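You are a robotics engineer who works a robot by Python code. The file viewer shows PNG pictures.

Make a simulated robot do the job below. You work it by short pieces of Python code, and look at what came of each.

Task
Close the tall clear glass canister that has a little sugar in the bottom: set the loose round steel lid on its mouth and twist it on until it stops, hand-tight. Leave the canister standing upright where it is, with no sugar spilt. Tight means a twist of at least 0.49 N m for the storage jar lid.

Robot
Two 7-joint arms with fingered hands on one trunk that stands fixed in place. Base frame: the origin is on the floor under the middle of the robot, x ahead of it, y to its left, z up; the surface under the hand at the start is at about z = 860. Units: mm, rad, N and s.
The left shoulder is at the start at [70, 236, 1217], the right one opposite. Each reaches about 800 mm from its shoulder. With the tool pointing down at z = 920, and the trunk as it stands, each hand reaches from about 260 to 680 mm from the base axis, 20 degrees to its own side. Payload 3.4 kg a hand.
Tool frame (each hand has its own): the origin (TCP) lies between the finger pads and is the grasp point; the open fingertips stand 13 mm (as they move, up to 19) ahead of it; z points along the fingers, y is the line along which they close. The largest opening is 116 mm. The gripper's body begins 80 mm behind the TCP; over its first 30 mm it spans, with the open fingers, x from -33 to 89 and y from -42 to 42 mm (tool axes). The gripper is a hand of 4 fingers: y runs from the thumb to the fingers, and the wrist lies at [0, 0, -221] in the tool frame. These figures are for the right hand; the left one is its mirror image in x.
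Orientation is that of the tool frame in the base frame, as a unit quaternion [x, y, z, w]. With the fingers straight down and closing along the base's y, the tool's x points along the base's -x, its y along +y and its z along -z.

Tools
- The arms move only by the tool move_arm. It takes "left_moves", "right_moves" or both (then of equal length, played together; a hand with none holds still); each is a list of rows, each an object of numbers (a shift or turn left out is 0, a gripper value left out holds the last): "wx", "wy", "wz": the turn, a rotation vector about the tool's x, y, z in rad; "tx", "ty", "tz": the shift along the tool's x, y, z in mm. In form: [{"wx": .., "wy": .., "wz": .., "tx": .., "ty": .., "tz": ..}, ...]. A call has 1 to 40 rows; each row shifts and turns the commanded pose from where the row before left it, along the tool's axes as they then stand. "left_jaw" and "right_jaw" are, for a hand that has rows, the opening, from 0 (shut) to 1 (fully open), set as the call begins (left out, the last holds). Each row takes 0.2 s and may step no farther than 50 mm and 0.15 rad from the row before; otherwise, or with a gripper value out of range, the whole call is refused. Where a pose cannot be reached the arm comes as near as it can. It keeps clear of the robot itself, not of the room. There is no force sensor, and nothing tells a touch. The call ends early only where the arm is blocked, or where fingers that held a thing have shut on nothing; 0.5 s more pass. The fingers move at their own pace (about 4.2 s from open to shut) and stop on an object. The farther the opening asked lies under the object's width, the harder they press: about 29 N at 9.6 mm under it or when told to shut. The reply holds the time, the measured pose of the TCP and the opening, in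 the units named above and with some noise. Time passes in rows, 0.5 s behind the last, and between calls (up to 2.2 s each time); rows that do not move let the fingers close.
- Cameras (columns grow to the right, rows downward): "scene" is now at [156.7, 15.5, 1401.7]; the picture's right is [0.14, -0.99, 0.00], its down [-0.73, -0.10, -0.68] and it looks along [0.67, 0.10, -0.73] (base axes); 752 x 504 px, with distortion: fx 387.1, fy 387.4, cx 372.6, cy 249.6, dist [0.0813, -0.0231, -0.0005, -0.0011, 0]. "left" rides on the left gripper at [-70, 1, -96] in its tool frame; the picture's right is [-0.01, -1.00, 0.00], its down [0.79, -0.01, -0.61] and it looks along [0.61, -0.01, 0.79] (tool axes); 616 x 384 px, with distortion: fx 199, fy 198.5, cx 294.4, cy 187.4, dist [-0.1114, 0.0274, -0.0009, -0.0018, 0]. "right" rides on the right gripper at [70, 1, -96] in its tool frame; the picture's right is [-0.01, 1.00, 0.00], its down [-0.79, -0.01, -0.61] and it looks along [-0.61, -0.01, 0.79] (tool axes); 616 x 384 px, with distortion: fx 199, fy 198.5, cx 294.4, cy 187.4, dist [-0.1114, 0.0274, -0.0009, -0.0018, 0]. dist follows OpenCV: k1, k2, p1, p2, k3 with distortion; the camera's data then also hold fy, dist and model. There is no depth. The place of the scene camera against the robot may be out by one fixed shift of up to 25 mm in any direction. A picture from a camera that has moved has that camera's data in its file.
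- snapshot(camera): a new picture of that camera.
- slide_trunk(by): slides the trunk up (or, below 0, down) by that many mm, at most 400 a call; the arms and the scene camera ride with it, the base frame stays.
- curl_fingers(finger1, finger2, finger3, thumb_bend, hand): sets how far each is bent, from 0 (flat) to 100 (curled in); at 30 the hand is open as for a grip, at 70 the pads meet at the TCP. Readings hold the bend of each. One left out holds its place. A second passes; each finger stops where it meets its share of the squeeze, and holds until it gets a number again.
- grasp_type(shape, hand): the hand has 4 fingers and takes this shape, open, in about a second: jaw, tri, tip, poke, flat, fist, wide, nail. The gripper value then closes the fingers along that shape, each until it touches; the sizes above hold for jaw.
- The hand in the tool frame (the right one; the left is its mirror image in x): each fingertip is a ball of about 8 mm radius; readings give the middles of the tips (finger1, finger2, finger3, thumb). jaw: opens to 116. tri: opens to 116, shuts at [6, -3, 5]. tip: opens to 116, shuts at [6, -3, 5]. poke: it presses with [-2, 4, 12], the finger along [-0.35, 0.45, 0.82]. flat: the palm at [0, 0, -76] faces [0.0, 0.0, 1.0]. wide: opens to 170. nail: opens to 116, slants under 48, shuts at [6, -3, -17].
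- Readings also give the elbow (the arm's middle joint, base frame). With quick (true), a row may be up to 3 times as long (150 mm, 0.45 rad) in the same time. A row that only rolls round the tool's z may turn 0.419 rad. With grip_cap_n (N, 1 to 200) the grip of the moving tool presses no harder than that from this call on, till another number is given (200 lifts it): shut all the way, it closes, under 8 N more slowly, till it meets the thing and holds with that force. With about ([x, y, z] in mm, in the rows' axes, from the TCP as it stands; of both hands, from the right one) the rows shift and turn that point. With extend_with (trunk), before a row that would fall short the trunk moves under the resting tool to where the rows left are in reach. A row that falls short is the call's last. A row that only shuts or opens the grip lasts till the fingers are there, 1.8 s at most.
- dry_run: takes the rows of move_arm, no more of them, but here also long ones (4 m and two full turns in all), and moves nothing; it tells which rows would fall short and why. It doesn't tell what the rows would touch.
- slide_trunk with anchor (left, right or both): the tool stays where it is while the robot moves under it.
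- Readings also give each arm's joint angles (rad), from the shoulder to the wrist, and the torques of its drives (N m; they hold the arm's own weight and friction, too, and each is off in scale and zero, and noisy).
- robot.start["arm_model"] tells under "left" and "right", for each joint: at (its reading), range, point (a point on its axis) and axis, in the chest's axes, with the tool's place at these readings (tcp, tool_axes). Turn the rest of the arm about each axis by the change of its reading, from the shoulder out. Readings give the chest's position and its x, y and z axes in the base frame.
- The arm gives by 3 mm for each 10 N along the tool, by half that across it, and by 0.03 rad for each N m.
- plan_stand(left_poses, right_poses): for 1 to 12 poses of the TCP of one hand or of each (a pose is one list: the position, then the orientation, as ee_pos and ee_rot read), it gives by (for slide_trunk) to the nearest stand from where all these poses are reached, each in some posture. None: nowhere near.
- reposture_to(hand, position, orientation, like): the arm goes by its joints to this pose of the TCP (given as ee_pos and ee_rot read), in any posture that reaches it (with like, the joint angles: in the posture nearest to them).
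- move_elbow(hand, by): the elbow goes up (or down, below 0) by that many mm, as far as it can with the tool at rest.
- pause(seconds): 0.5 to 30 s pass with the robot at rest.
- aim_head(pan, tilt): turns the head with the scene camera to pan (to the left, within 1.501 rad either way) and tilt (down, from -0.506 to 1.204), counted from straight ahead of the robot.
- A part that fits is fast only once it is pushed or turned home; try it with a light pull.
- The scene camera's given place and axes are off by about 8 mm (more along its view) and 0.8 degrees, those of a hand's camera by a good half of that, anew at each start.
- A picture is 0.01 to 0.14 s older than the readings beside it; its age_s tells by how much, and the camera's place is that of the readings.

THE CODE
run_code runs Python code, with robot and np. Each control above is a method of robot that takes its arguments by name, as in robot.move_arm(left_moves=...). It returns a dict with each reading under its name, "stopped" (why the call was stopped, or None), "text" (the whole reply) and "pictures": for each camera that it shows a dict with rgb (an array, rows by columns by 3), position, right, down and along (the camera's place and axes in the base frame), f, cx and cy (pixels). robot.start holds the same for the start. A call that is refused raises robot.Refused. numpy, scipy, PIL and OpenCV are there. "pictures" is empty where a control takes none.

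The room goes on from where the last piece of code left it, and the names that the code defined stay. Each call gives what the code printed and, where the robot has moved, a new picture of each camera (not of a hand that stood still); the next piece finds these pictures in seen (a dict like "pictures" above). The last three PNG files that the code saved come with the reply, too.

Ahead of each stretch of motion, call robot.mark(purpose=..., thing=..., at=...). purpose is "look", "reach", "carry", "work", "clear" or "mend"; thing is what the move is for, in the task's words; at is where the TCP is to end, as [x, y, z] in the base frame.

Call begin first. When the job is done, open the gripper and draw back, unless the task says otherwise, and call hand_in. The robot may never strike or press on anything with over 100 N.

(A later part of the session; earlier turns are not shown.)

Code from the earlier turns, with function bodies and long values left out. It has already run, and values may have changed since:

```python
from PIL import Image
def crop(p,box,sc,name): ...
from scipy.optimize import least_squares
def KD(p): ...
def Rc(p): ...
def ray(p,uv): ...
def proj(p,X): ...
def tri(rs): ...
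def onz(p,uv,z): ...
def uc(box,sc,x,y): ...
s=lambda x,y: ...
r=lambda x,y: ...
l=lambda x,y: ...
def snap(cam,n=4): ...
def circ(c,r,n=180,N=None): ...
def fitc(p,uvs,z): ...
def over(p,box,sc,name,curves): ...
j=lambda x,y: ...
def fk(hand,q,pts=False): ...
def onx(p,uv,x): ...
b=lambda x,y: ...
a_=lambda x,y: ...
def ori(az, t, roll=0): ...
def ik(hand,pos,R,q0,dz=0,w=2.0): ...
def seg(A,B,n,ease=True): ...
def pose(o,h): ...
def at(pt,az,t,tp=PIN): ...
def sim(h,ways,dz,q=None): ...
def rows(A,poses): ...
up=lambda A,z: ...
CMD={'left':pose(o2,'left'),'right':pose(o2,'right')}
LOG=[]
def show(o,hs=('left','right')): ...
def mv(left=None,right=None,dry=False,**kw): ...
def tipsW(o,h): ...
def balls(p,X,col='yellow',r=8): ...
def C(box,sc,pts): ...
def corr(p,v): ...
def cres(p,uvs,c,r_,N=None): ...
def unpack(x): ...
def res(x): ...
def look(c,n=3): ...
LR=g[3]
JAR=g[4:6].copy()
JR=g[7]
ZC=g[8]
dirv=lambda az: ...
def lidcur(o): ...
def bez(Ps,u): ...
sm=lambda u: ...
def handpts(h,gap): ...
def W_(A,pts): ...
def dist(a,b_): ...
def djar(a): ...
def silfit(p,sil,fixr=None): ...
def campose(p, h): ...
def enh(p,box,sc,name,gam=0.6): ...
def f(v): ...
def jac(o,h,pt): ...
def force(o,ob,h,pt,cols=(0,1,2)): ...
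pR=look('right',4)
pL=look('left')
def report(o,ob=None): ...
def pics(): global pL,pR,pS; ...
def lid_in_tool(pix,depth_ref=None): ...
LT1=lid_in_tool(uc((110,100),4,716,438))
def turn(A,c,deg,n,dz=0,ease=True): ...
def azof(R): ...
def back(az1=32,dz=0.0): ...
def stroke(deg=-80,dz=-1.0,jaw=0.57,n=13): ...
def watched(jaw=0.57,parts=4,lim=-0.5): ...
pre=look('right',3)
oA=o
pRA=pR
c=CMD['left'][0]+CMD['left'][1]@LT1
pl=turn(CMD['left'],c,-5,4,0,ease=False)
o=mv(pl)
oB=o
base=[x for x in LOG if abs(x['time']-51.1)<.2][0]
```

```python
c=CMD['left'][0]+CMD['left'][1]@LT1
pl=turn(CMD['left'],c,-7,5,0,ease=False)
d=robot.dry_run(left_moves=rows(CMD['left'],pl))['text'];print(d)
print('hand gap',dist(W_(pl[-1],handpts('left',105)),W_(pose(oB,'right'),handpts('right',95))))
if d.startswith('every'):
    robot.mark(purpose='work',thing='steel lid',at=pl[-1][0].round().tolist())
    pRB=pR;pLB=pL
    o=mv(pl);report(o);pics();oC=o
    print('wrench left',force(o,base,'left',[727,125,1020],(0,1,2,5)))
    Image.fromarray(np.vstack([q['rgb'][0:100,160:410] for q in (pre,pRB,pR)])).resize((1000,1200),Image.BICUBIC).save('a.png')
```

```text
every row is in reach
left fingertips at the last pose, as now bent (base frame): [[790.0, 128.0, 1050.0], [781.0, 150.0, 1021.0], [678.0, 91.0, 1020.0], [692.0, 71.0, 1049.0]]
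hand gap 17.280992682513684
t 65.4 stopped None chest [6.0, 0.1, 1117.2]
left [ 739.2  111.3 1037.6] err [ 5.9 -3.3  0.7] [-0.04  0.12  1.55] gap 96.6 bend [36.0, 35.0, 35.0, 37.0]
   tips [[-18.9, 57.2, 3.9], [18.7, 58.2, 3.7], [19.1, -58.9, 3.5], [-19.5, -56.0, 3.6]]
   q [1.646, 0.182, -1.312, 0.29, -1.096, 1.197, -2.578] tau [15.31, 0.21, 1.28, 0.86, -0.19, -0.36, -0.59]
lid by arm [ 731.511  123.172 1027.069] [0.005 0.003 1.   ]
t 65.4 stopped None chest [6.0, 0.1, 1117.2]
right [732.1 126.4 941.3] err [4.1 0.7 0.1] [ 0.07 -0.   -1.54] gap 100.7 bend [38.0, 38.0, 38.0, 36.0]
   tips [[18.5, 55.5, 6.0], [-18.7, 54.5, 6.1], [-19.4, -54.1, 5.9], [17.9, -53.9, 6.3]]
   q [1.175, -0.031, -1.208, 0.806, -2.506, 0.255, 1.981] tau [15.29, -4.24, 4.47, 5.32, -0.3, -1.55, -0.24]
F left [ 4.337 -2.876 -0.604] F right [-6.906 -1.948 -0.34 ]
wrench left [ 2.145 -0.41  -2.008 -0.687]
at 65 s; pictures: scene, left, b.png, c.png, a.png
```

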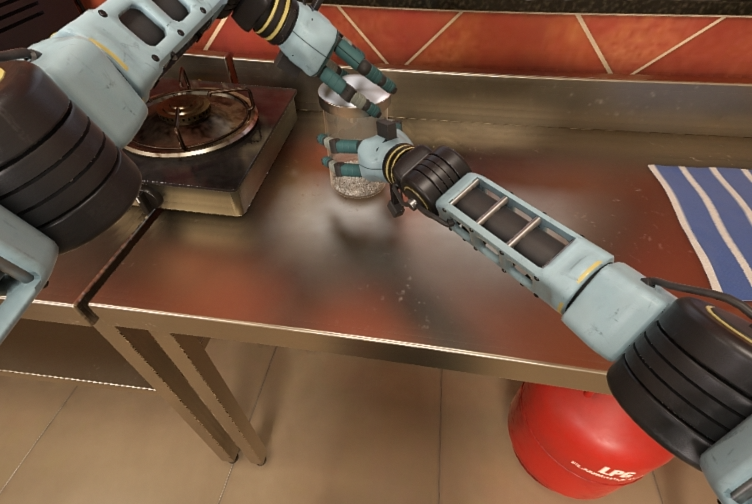

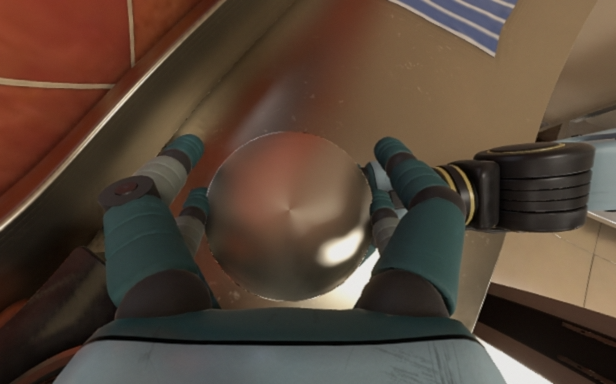

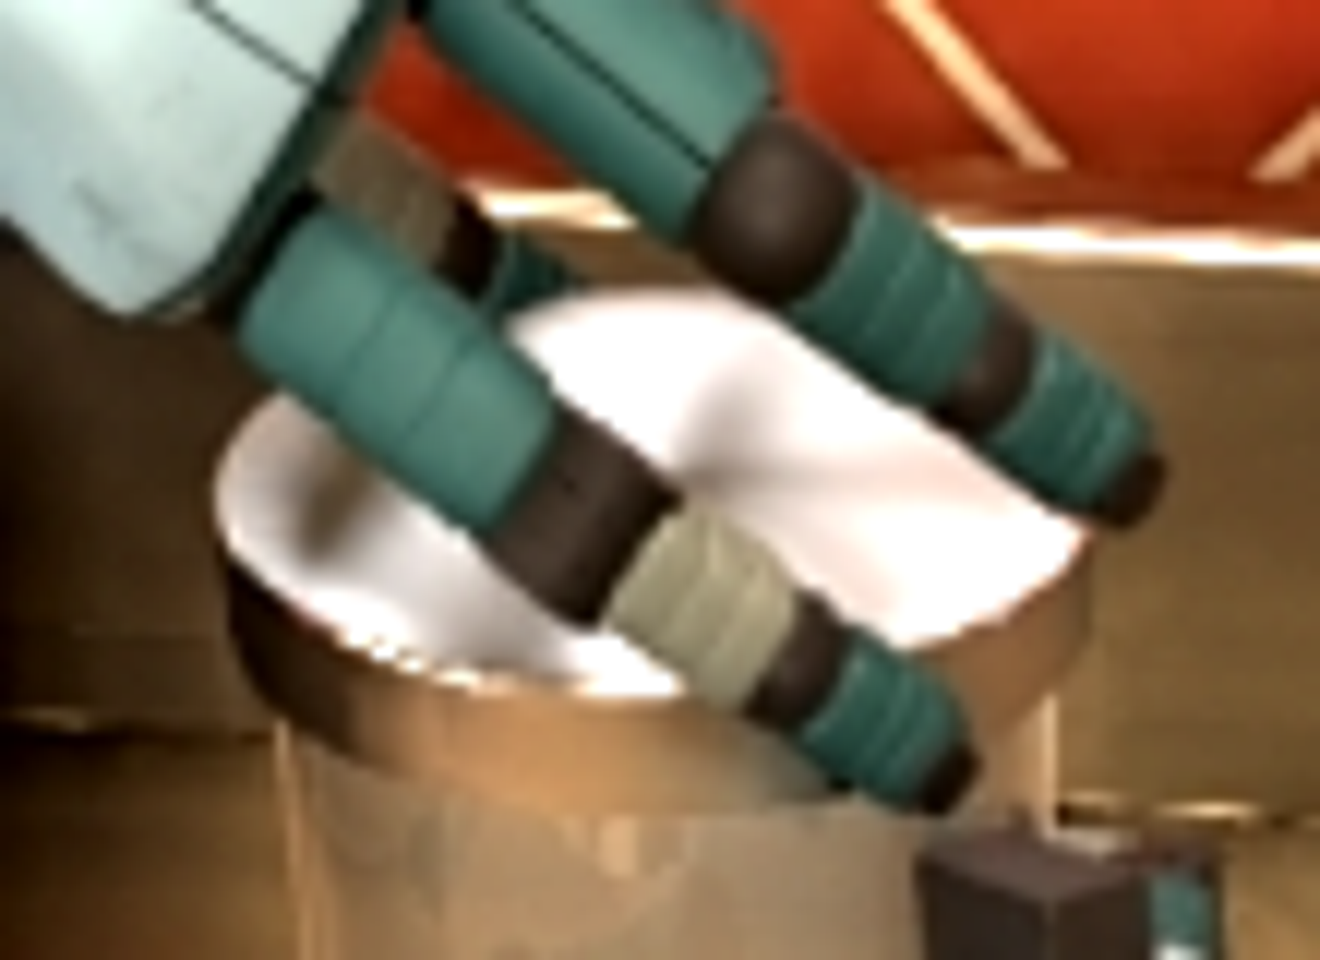

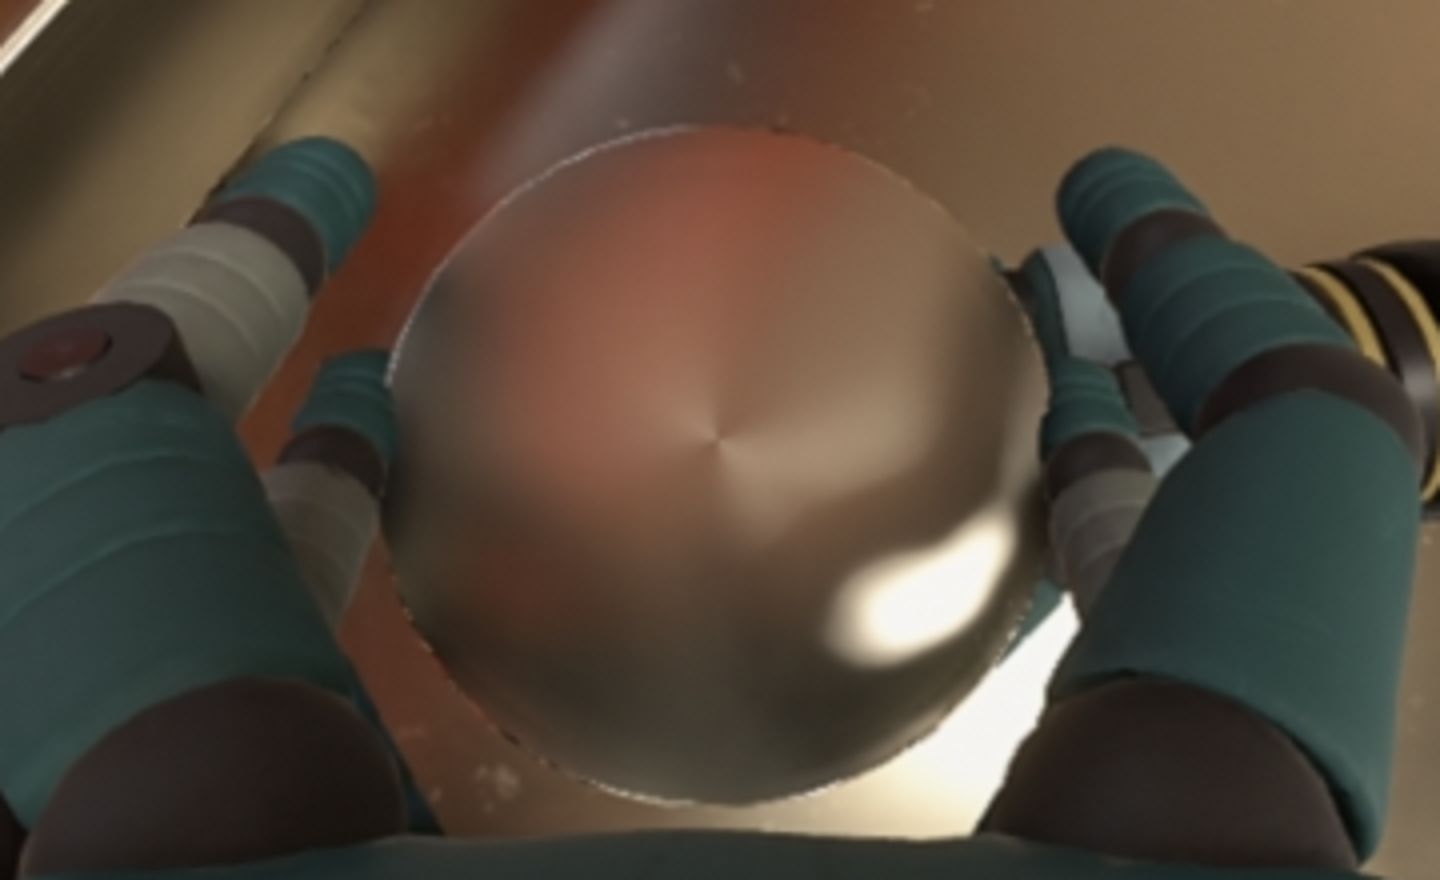

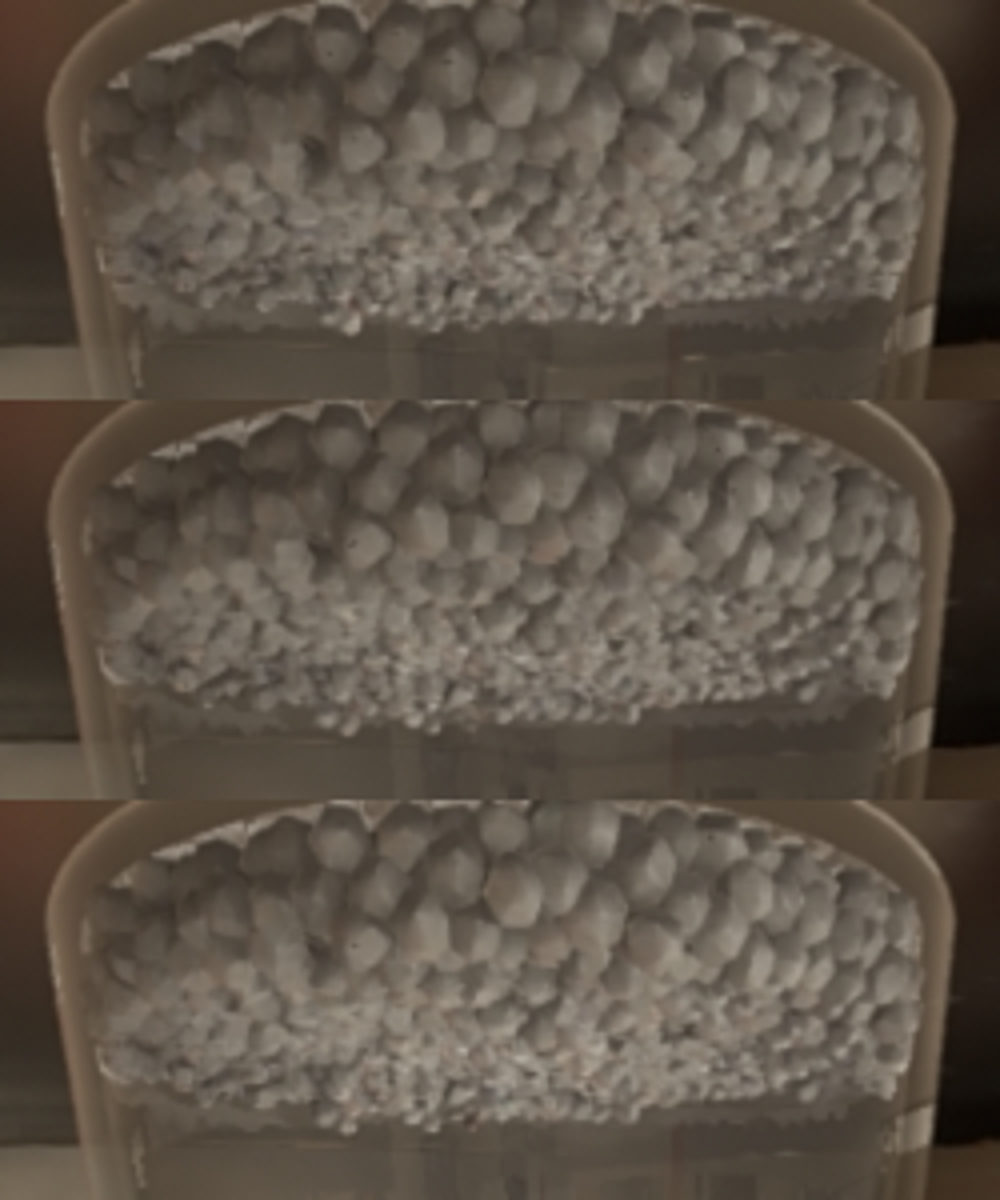

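```python
A=CMD['left'];zt=A[1][:,2];E=np.array([570,270,1130.])
pl=[A]+[(bez([A[0],A[0]-70*zt+[0,0,10],E+[50,-30,0],E],sm(i/12)),ori(-60+35*sm(i/12)**1.5,50)) for i in range(1,13)]
Bq=CMD['right'];pr=[Bq]*5+seg(Bq,up(Bq,-1.3),4);pr+=[pr[-1]]*(len(pl)-len(pr))
print([round(djar(W_(x,handpts('left',128)))) for x in pl])
d=robot.dry_run(left_moves=rows(A,pl),right_moves=rows(Bq,pr))['text'];print(d)
if d.startswith('every'):
    robot.mark(purpose='clear',thing='steel lid',at=E.tolist())
    o=mv(pl,pr,left_jaw=0.76)
    pR=look('right',4);pS=look('scene',6)
    cur=[(circ([727,125,1028.5],LR,90),'lime'),(circ([727,125,1012.5],LR,90),'cyan'),(circ([727,125,ZC+1.5],JR-.9,90),'red')]
    over(pS,(300,60,420,215),8,'a.png',cur);over(pR,(150,0,430,320),4,'b.png',cur)
```

```text
[7, 11, 17, 30, 48, 70, 94, 117, 137, 154, 164, 171, 174]
every row is in reach
left fingertips at the last pose, as now bent (base frame): [[607.0, 312.0, 1143.0], [586.0, 325.0, 1114.0], [536.0, 218.0, 1113.0], [559.0, 210.0, 1142.0]]
right fingertips at the last pose, as now bent (base frame): [[692.0, 170.0, 920.0], [700.0, 176.0, 956.0], [770.0, 93.0, 957.0], [763.0, 86.0, 921.0]]
t 69.9 stopped None chest [3.2, 1.2, 1116.5]
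left [ 568.3  267.6 1130.6] err [-1.7 -2.4  0.6] [ 0.09 -0.47 -0.02] gap 130.4 bend [23.0, 24.0, 24.0, 31.0]
   tips [[-18.9, 71.8, 1.2], [19.0, 72.2, 1.7], [18.4, -72.1, 1.0], [-18.9, -72.3, 0.7]]
   q [1.888, 1.264, -1.44, 1.883, -1.545, 1.093, -1.328] tau [8.26, -2.6, 5.59, -0.68, -0.21, -0.64, 0.05]
right [726.  128.1 939.4] err [-2.   2.4 -0.5] [ 0.24 -0.38  0.03] gap 100.8 bend [37.0, 37.0, 38.0, 35.0]
   tips [[18.5, 55.5, 6.0], [-18.7, 54.5, 6.1], [-19.4, -54.1, 5.9], [17.9, -53.9, 6.3]]
   q [1.185, -0.003, -1.257, 0.831, -2.428, 0.227, 1.948] tau [14.73, -1.59, 3.97, 1.93, -0.19, -0.47, 0.0]
at 70 s; pictures: scene, right, left, a.png, b.png
```

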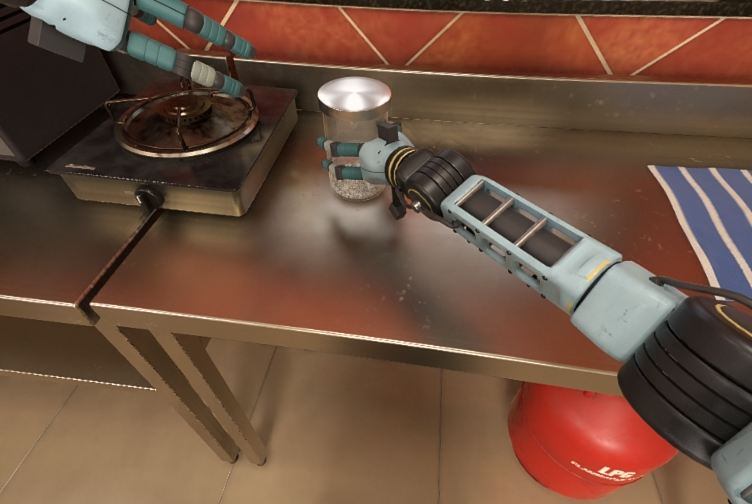

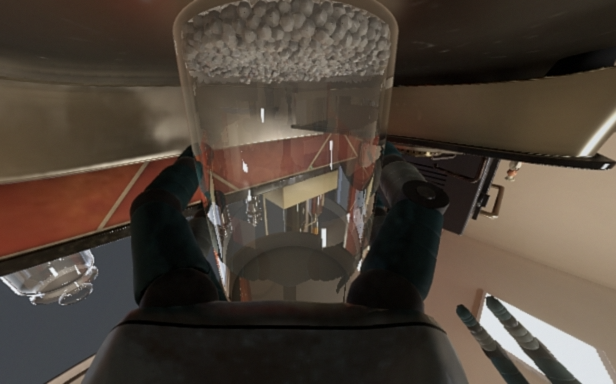

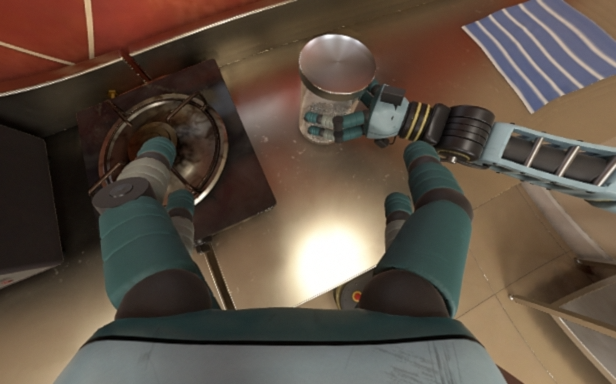

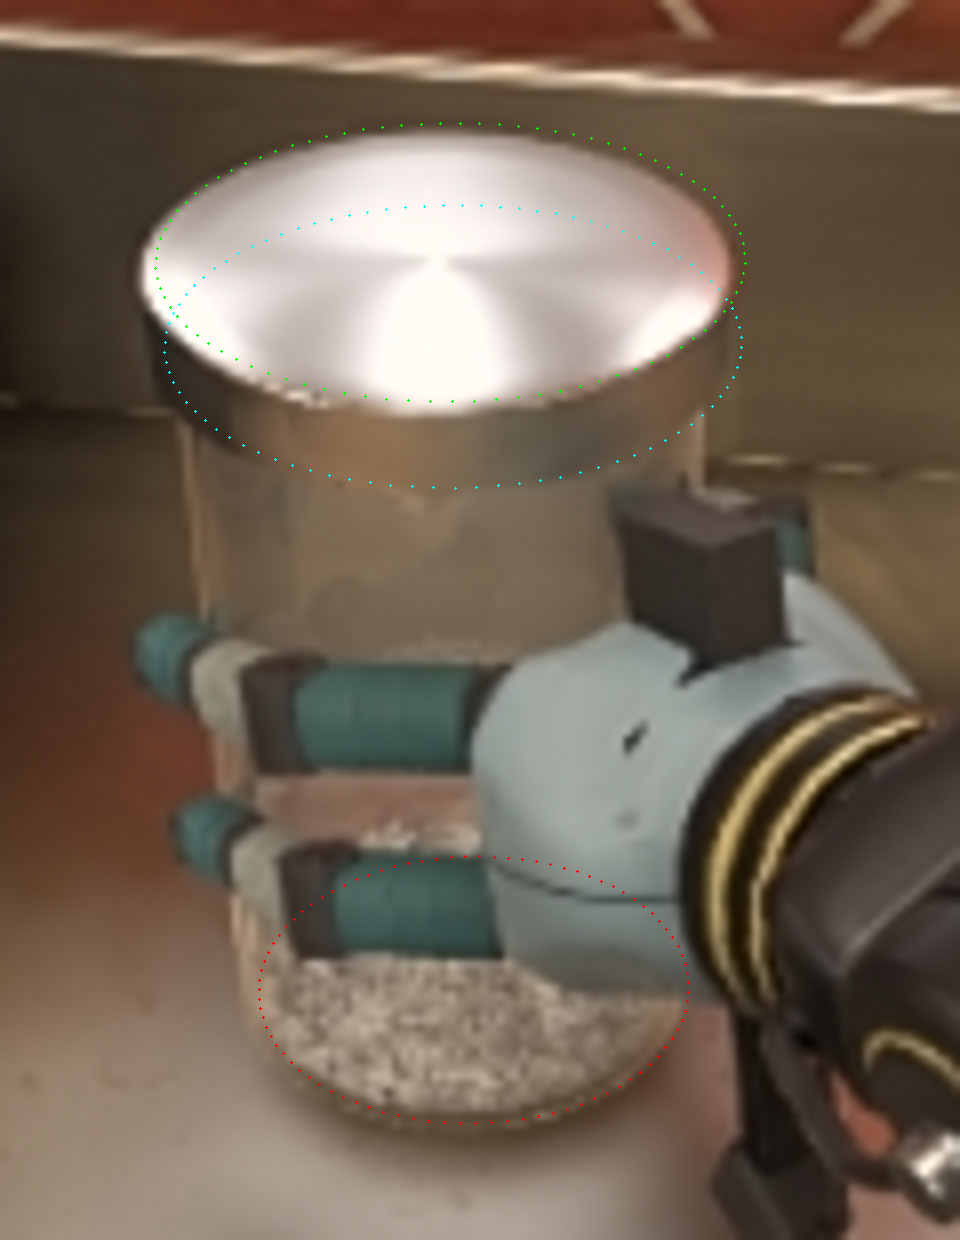

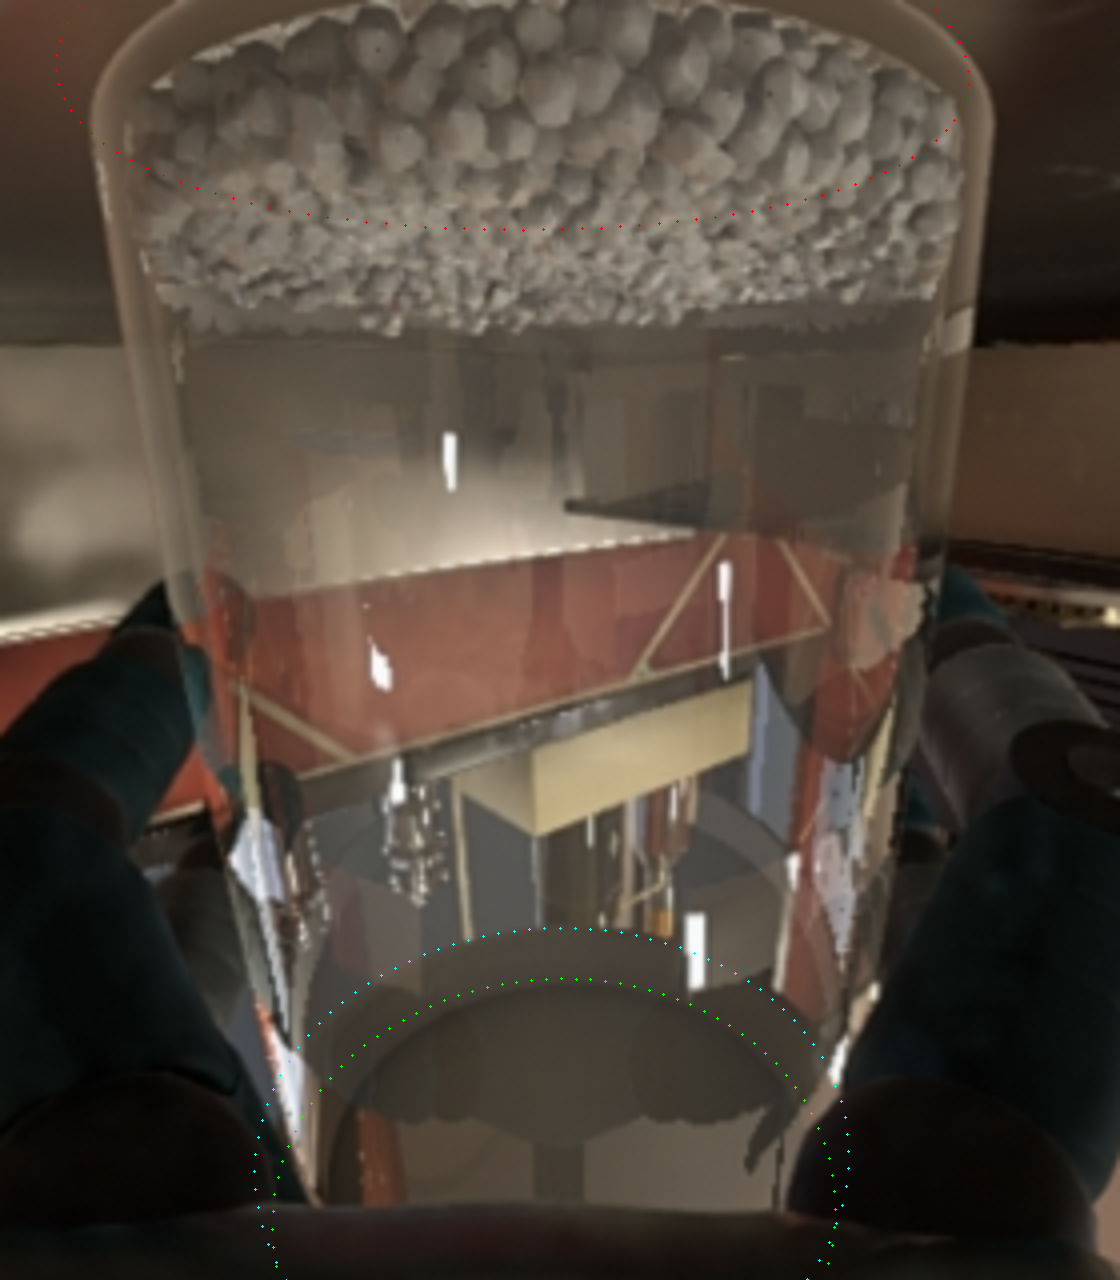

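```python
Bq=CMD['right'];E=np.array([600,-20,985.]);JAR0=JAR.copy();JAR=np.array([726,127.])
pr=[Bq]+[(bez([Bq[0],Bq[0]-80*dirv(40)+[0,0,5],E+[25,35,-20],E],sm(i/11)),Bq[1]) for i in range(1,12)]
print([round(djar(W_(x,handpts('right',140)))) for x in pr])
d=robot.dry_run(right_moves=rows(Bq,pr))['text'];print(d)
if d.startswith('every'):
    robot.mark(purpose='clear',thing='glass canister',at=E.tolist())
    o=mv(right=pr,right_jaw=0.84)
    pR=look('right',4);pS=look('scene',6);pL=look('left',4)
    crop(pS,(300,60,420,215),7,'a.png')
    Image.fromarray(pR['rgb'][::-1,::-1][170:384,220:440]).resize((1100,1070),Image.BICUBIC).save('b.png');crop(pL,(280,20,400,160),7,'c.png')
```

```text
[7, 12, 20, 29, 42, 58, 77, 94, 110, 122, 131, 136]
every row is in reach
right fingertips at the last pose, as now bent (base frame): [[565.0, 24.0, 964.0], [572.0, 30.0, 1001.0], [642.0, -53.0, 1001.0], [635.0, -59.0, 965.0]]
t 74.5 stopped None chest [3.7, 0.9, 1116.5]
right [598.8 -20.1 983.7] err [-1.2 -0.1 -1.3] [ 0.04 -0.02  0.12] gap 141.3 bend [16.0, 16.0, 15.0, 31.0]
   tips [[18.9, 78.9, -4.0], [-19.4, 79.1, -3.6], [-18.7, -80.3, -4.2], [18.3, -79.7, -2.5]]
   q [0.864, 0.705, -0.988, 1.925, -2.602, 0.579, 2.135] tau [10.39, -0.5, 5.87, 3.19, -0.4, -0.84, 0.01]
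at 74 s; pictures: scene, right, a.png, b.png, c.png
```

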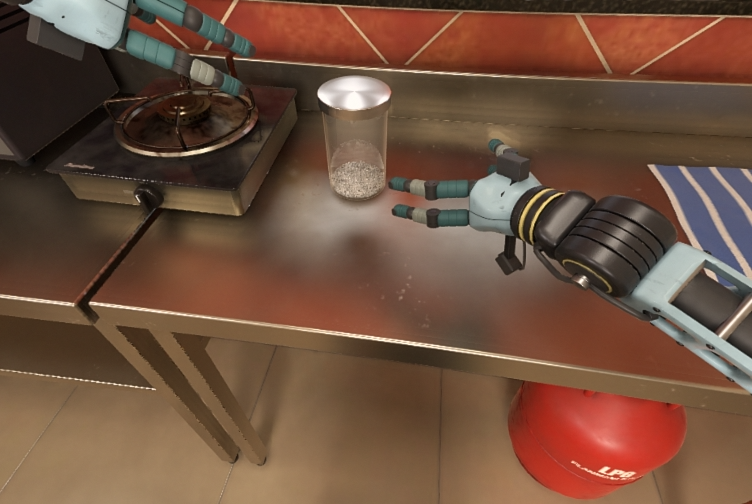

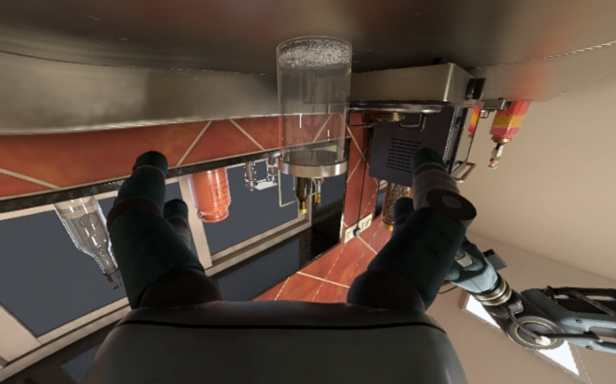

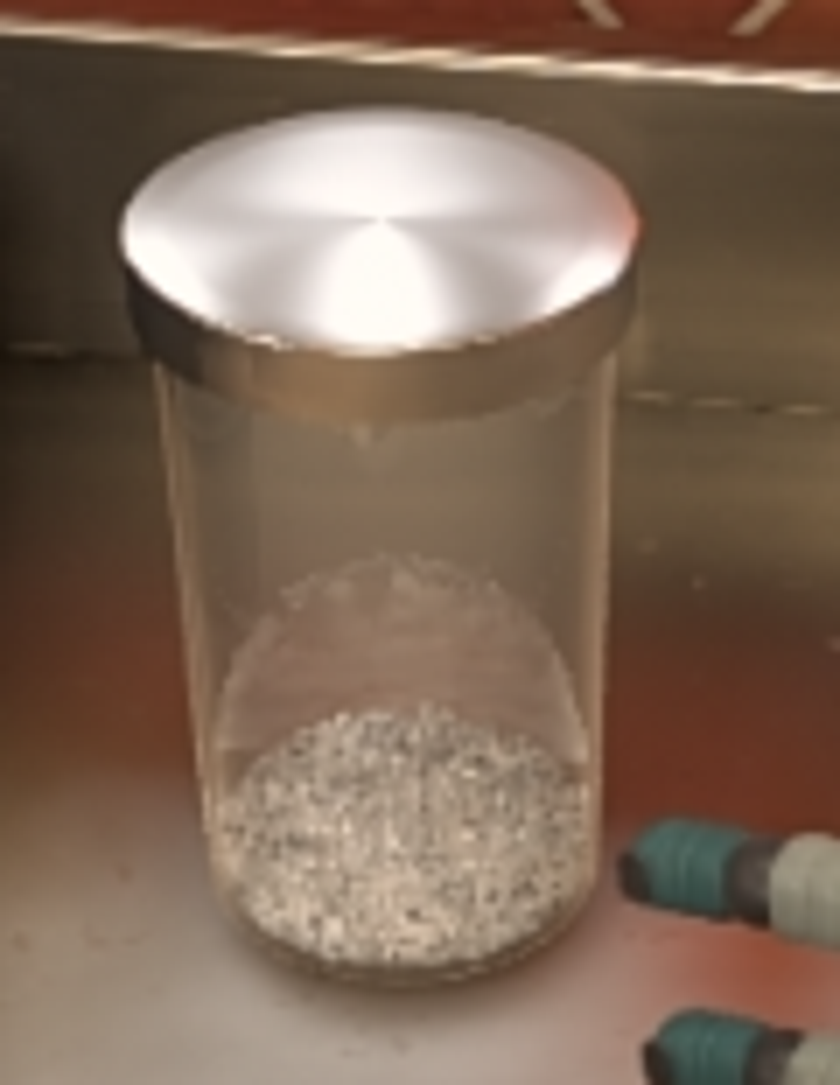

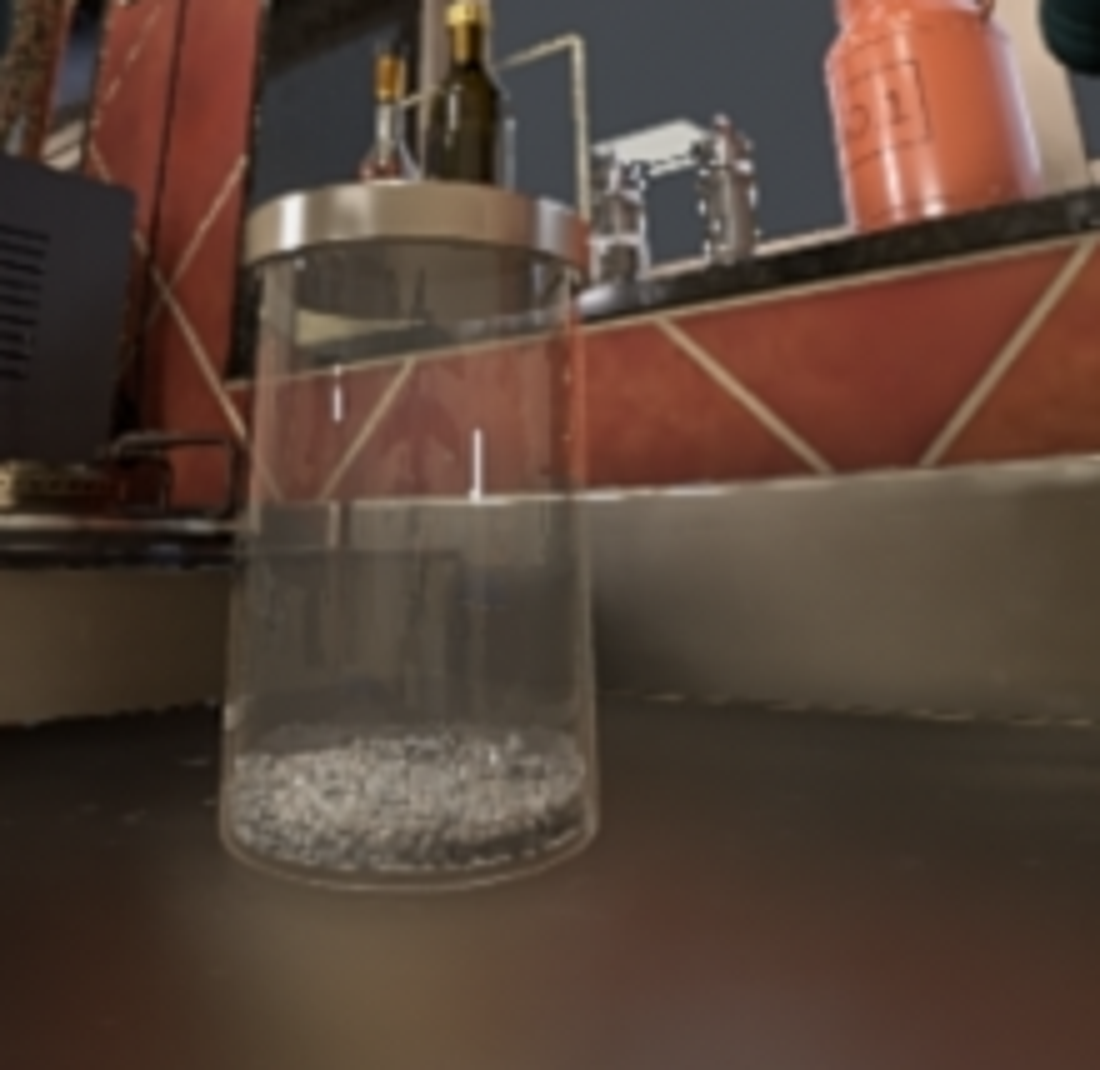

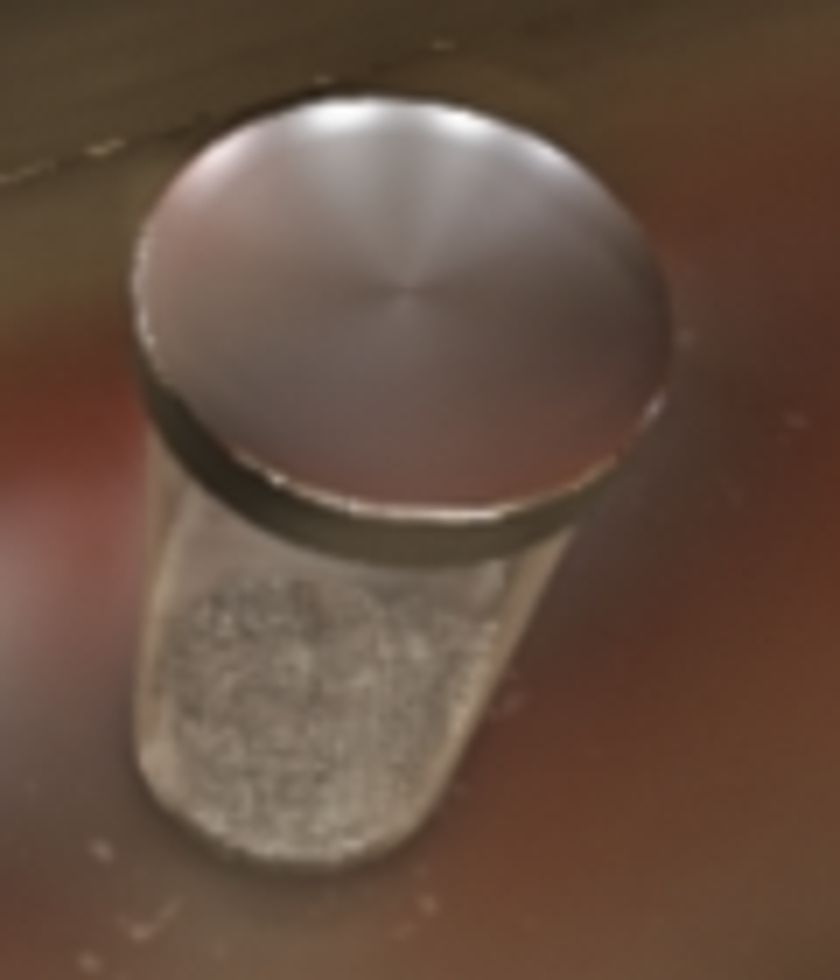

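```python
X,e=tri([ray(pS,uc((300,60),7,381,219)),ray(pL,uc((280,20),7,406,293))]);print(X,e,'moved',np.linalg.norm(X[:2]-JAR0))
eS=np.array(C((300,60),7,[(120,232),(160,168),(260,120),(380,106),(500,119),(600,165),(640,228),(600,297),(500,340),(380,354),(260,341),(160,298)]))
eL=np.array(C((280,20),7,[(370,95),(260,120),(175,185),(133,290),(165,385),(275,480),(440,519),(570,490),(658,405),(674,330),(620,210),(500,120)]))
F=least_squares(lambda v:np.r_[cres(pS,eS,v[:3],LR,[v[3],v[4],1]),cres(pL,eL,v[:3]+[v[5],v[6],0],LR,[v[3],v[4],1])],[*X,.001,.001,0,0]);print(F.x,'tilt deg',np.degrees(np.hypot(*F.x[3:5])))
```

```text
[ 725.1    127.123 1027.621] [0.8, 0.8] moved 3.1359449484853896
[ 727.466  127.136 1026.326   -0.01    -0.005   -2.534   -0.113] tilt deg 0.640987122301891
at 74 s; pictures: none, as the robot has not moved
```

Request:
hand_in()

```text
Handed in.
```

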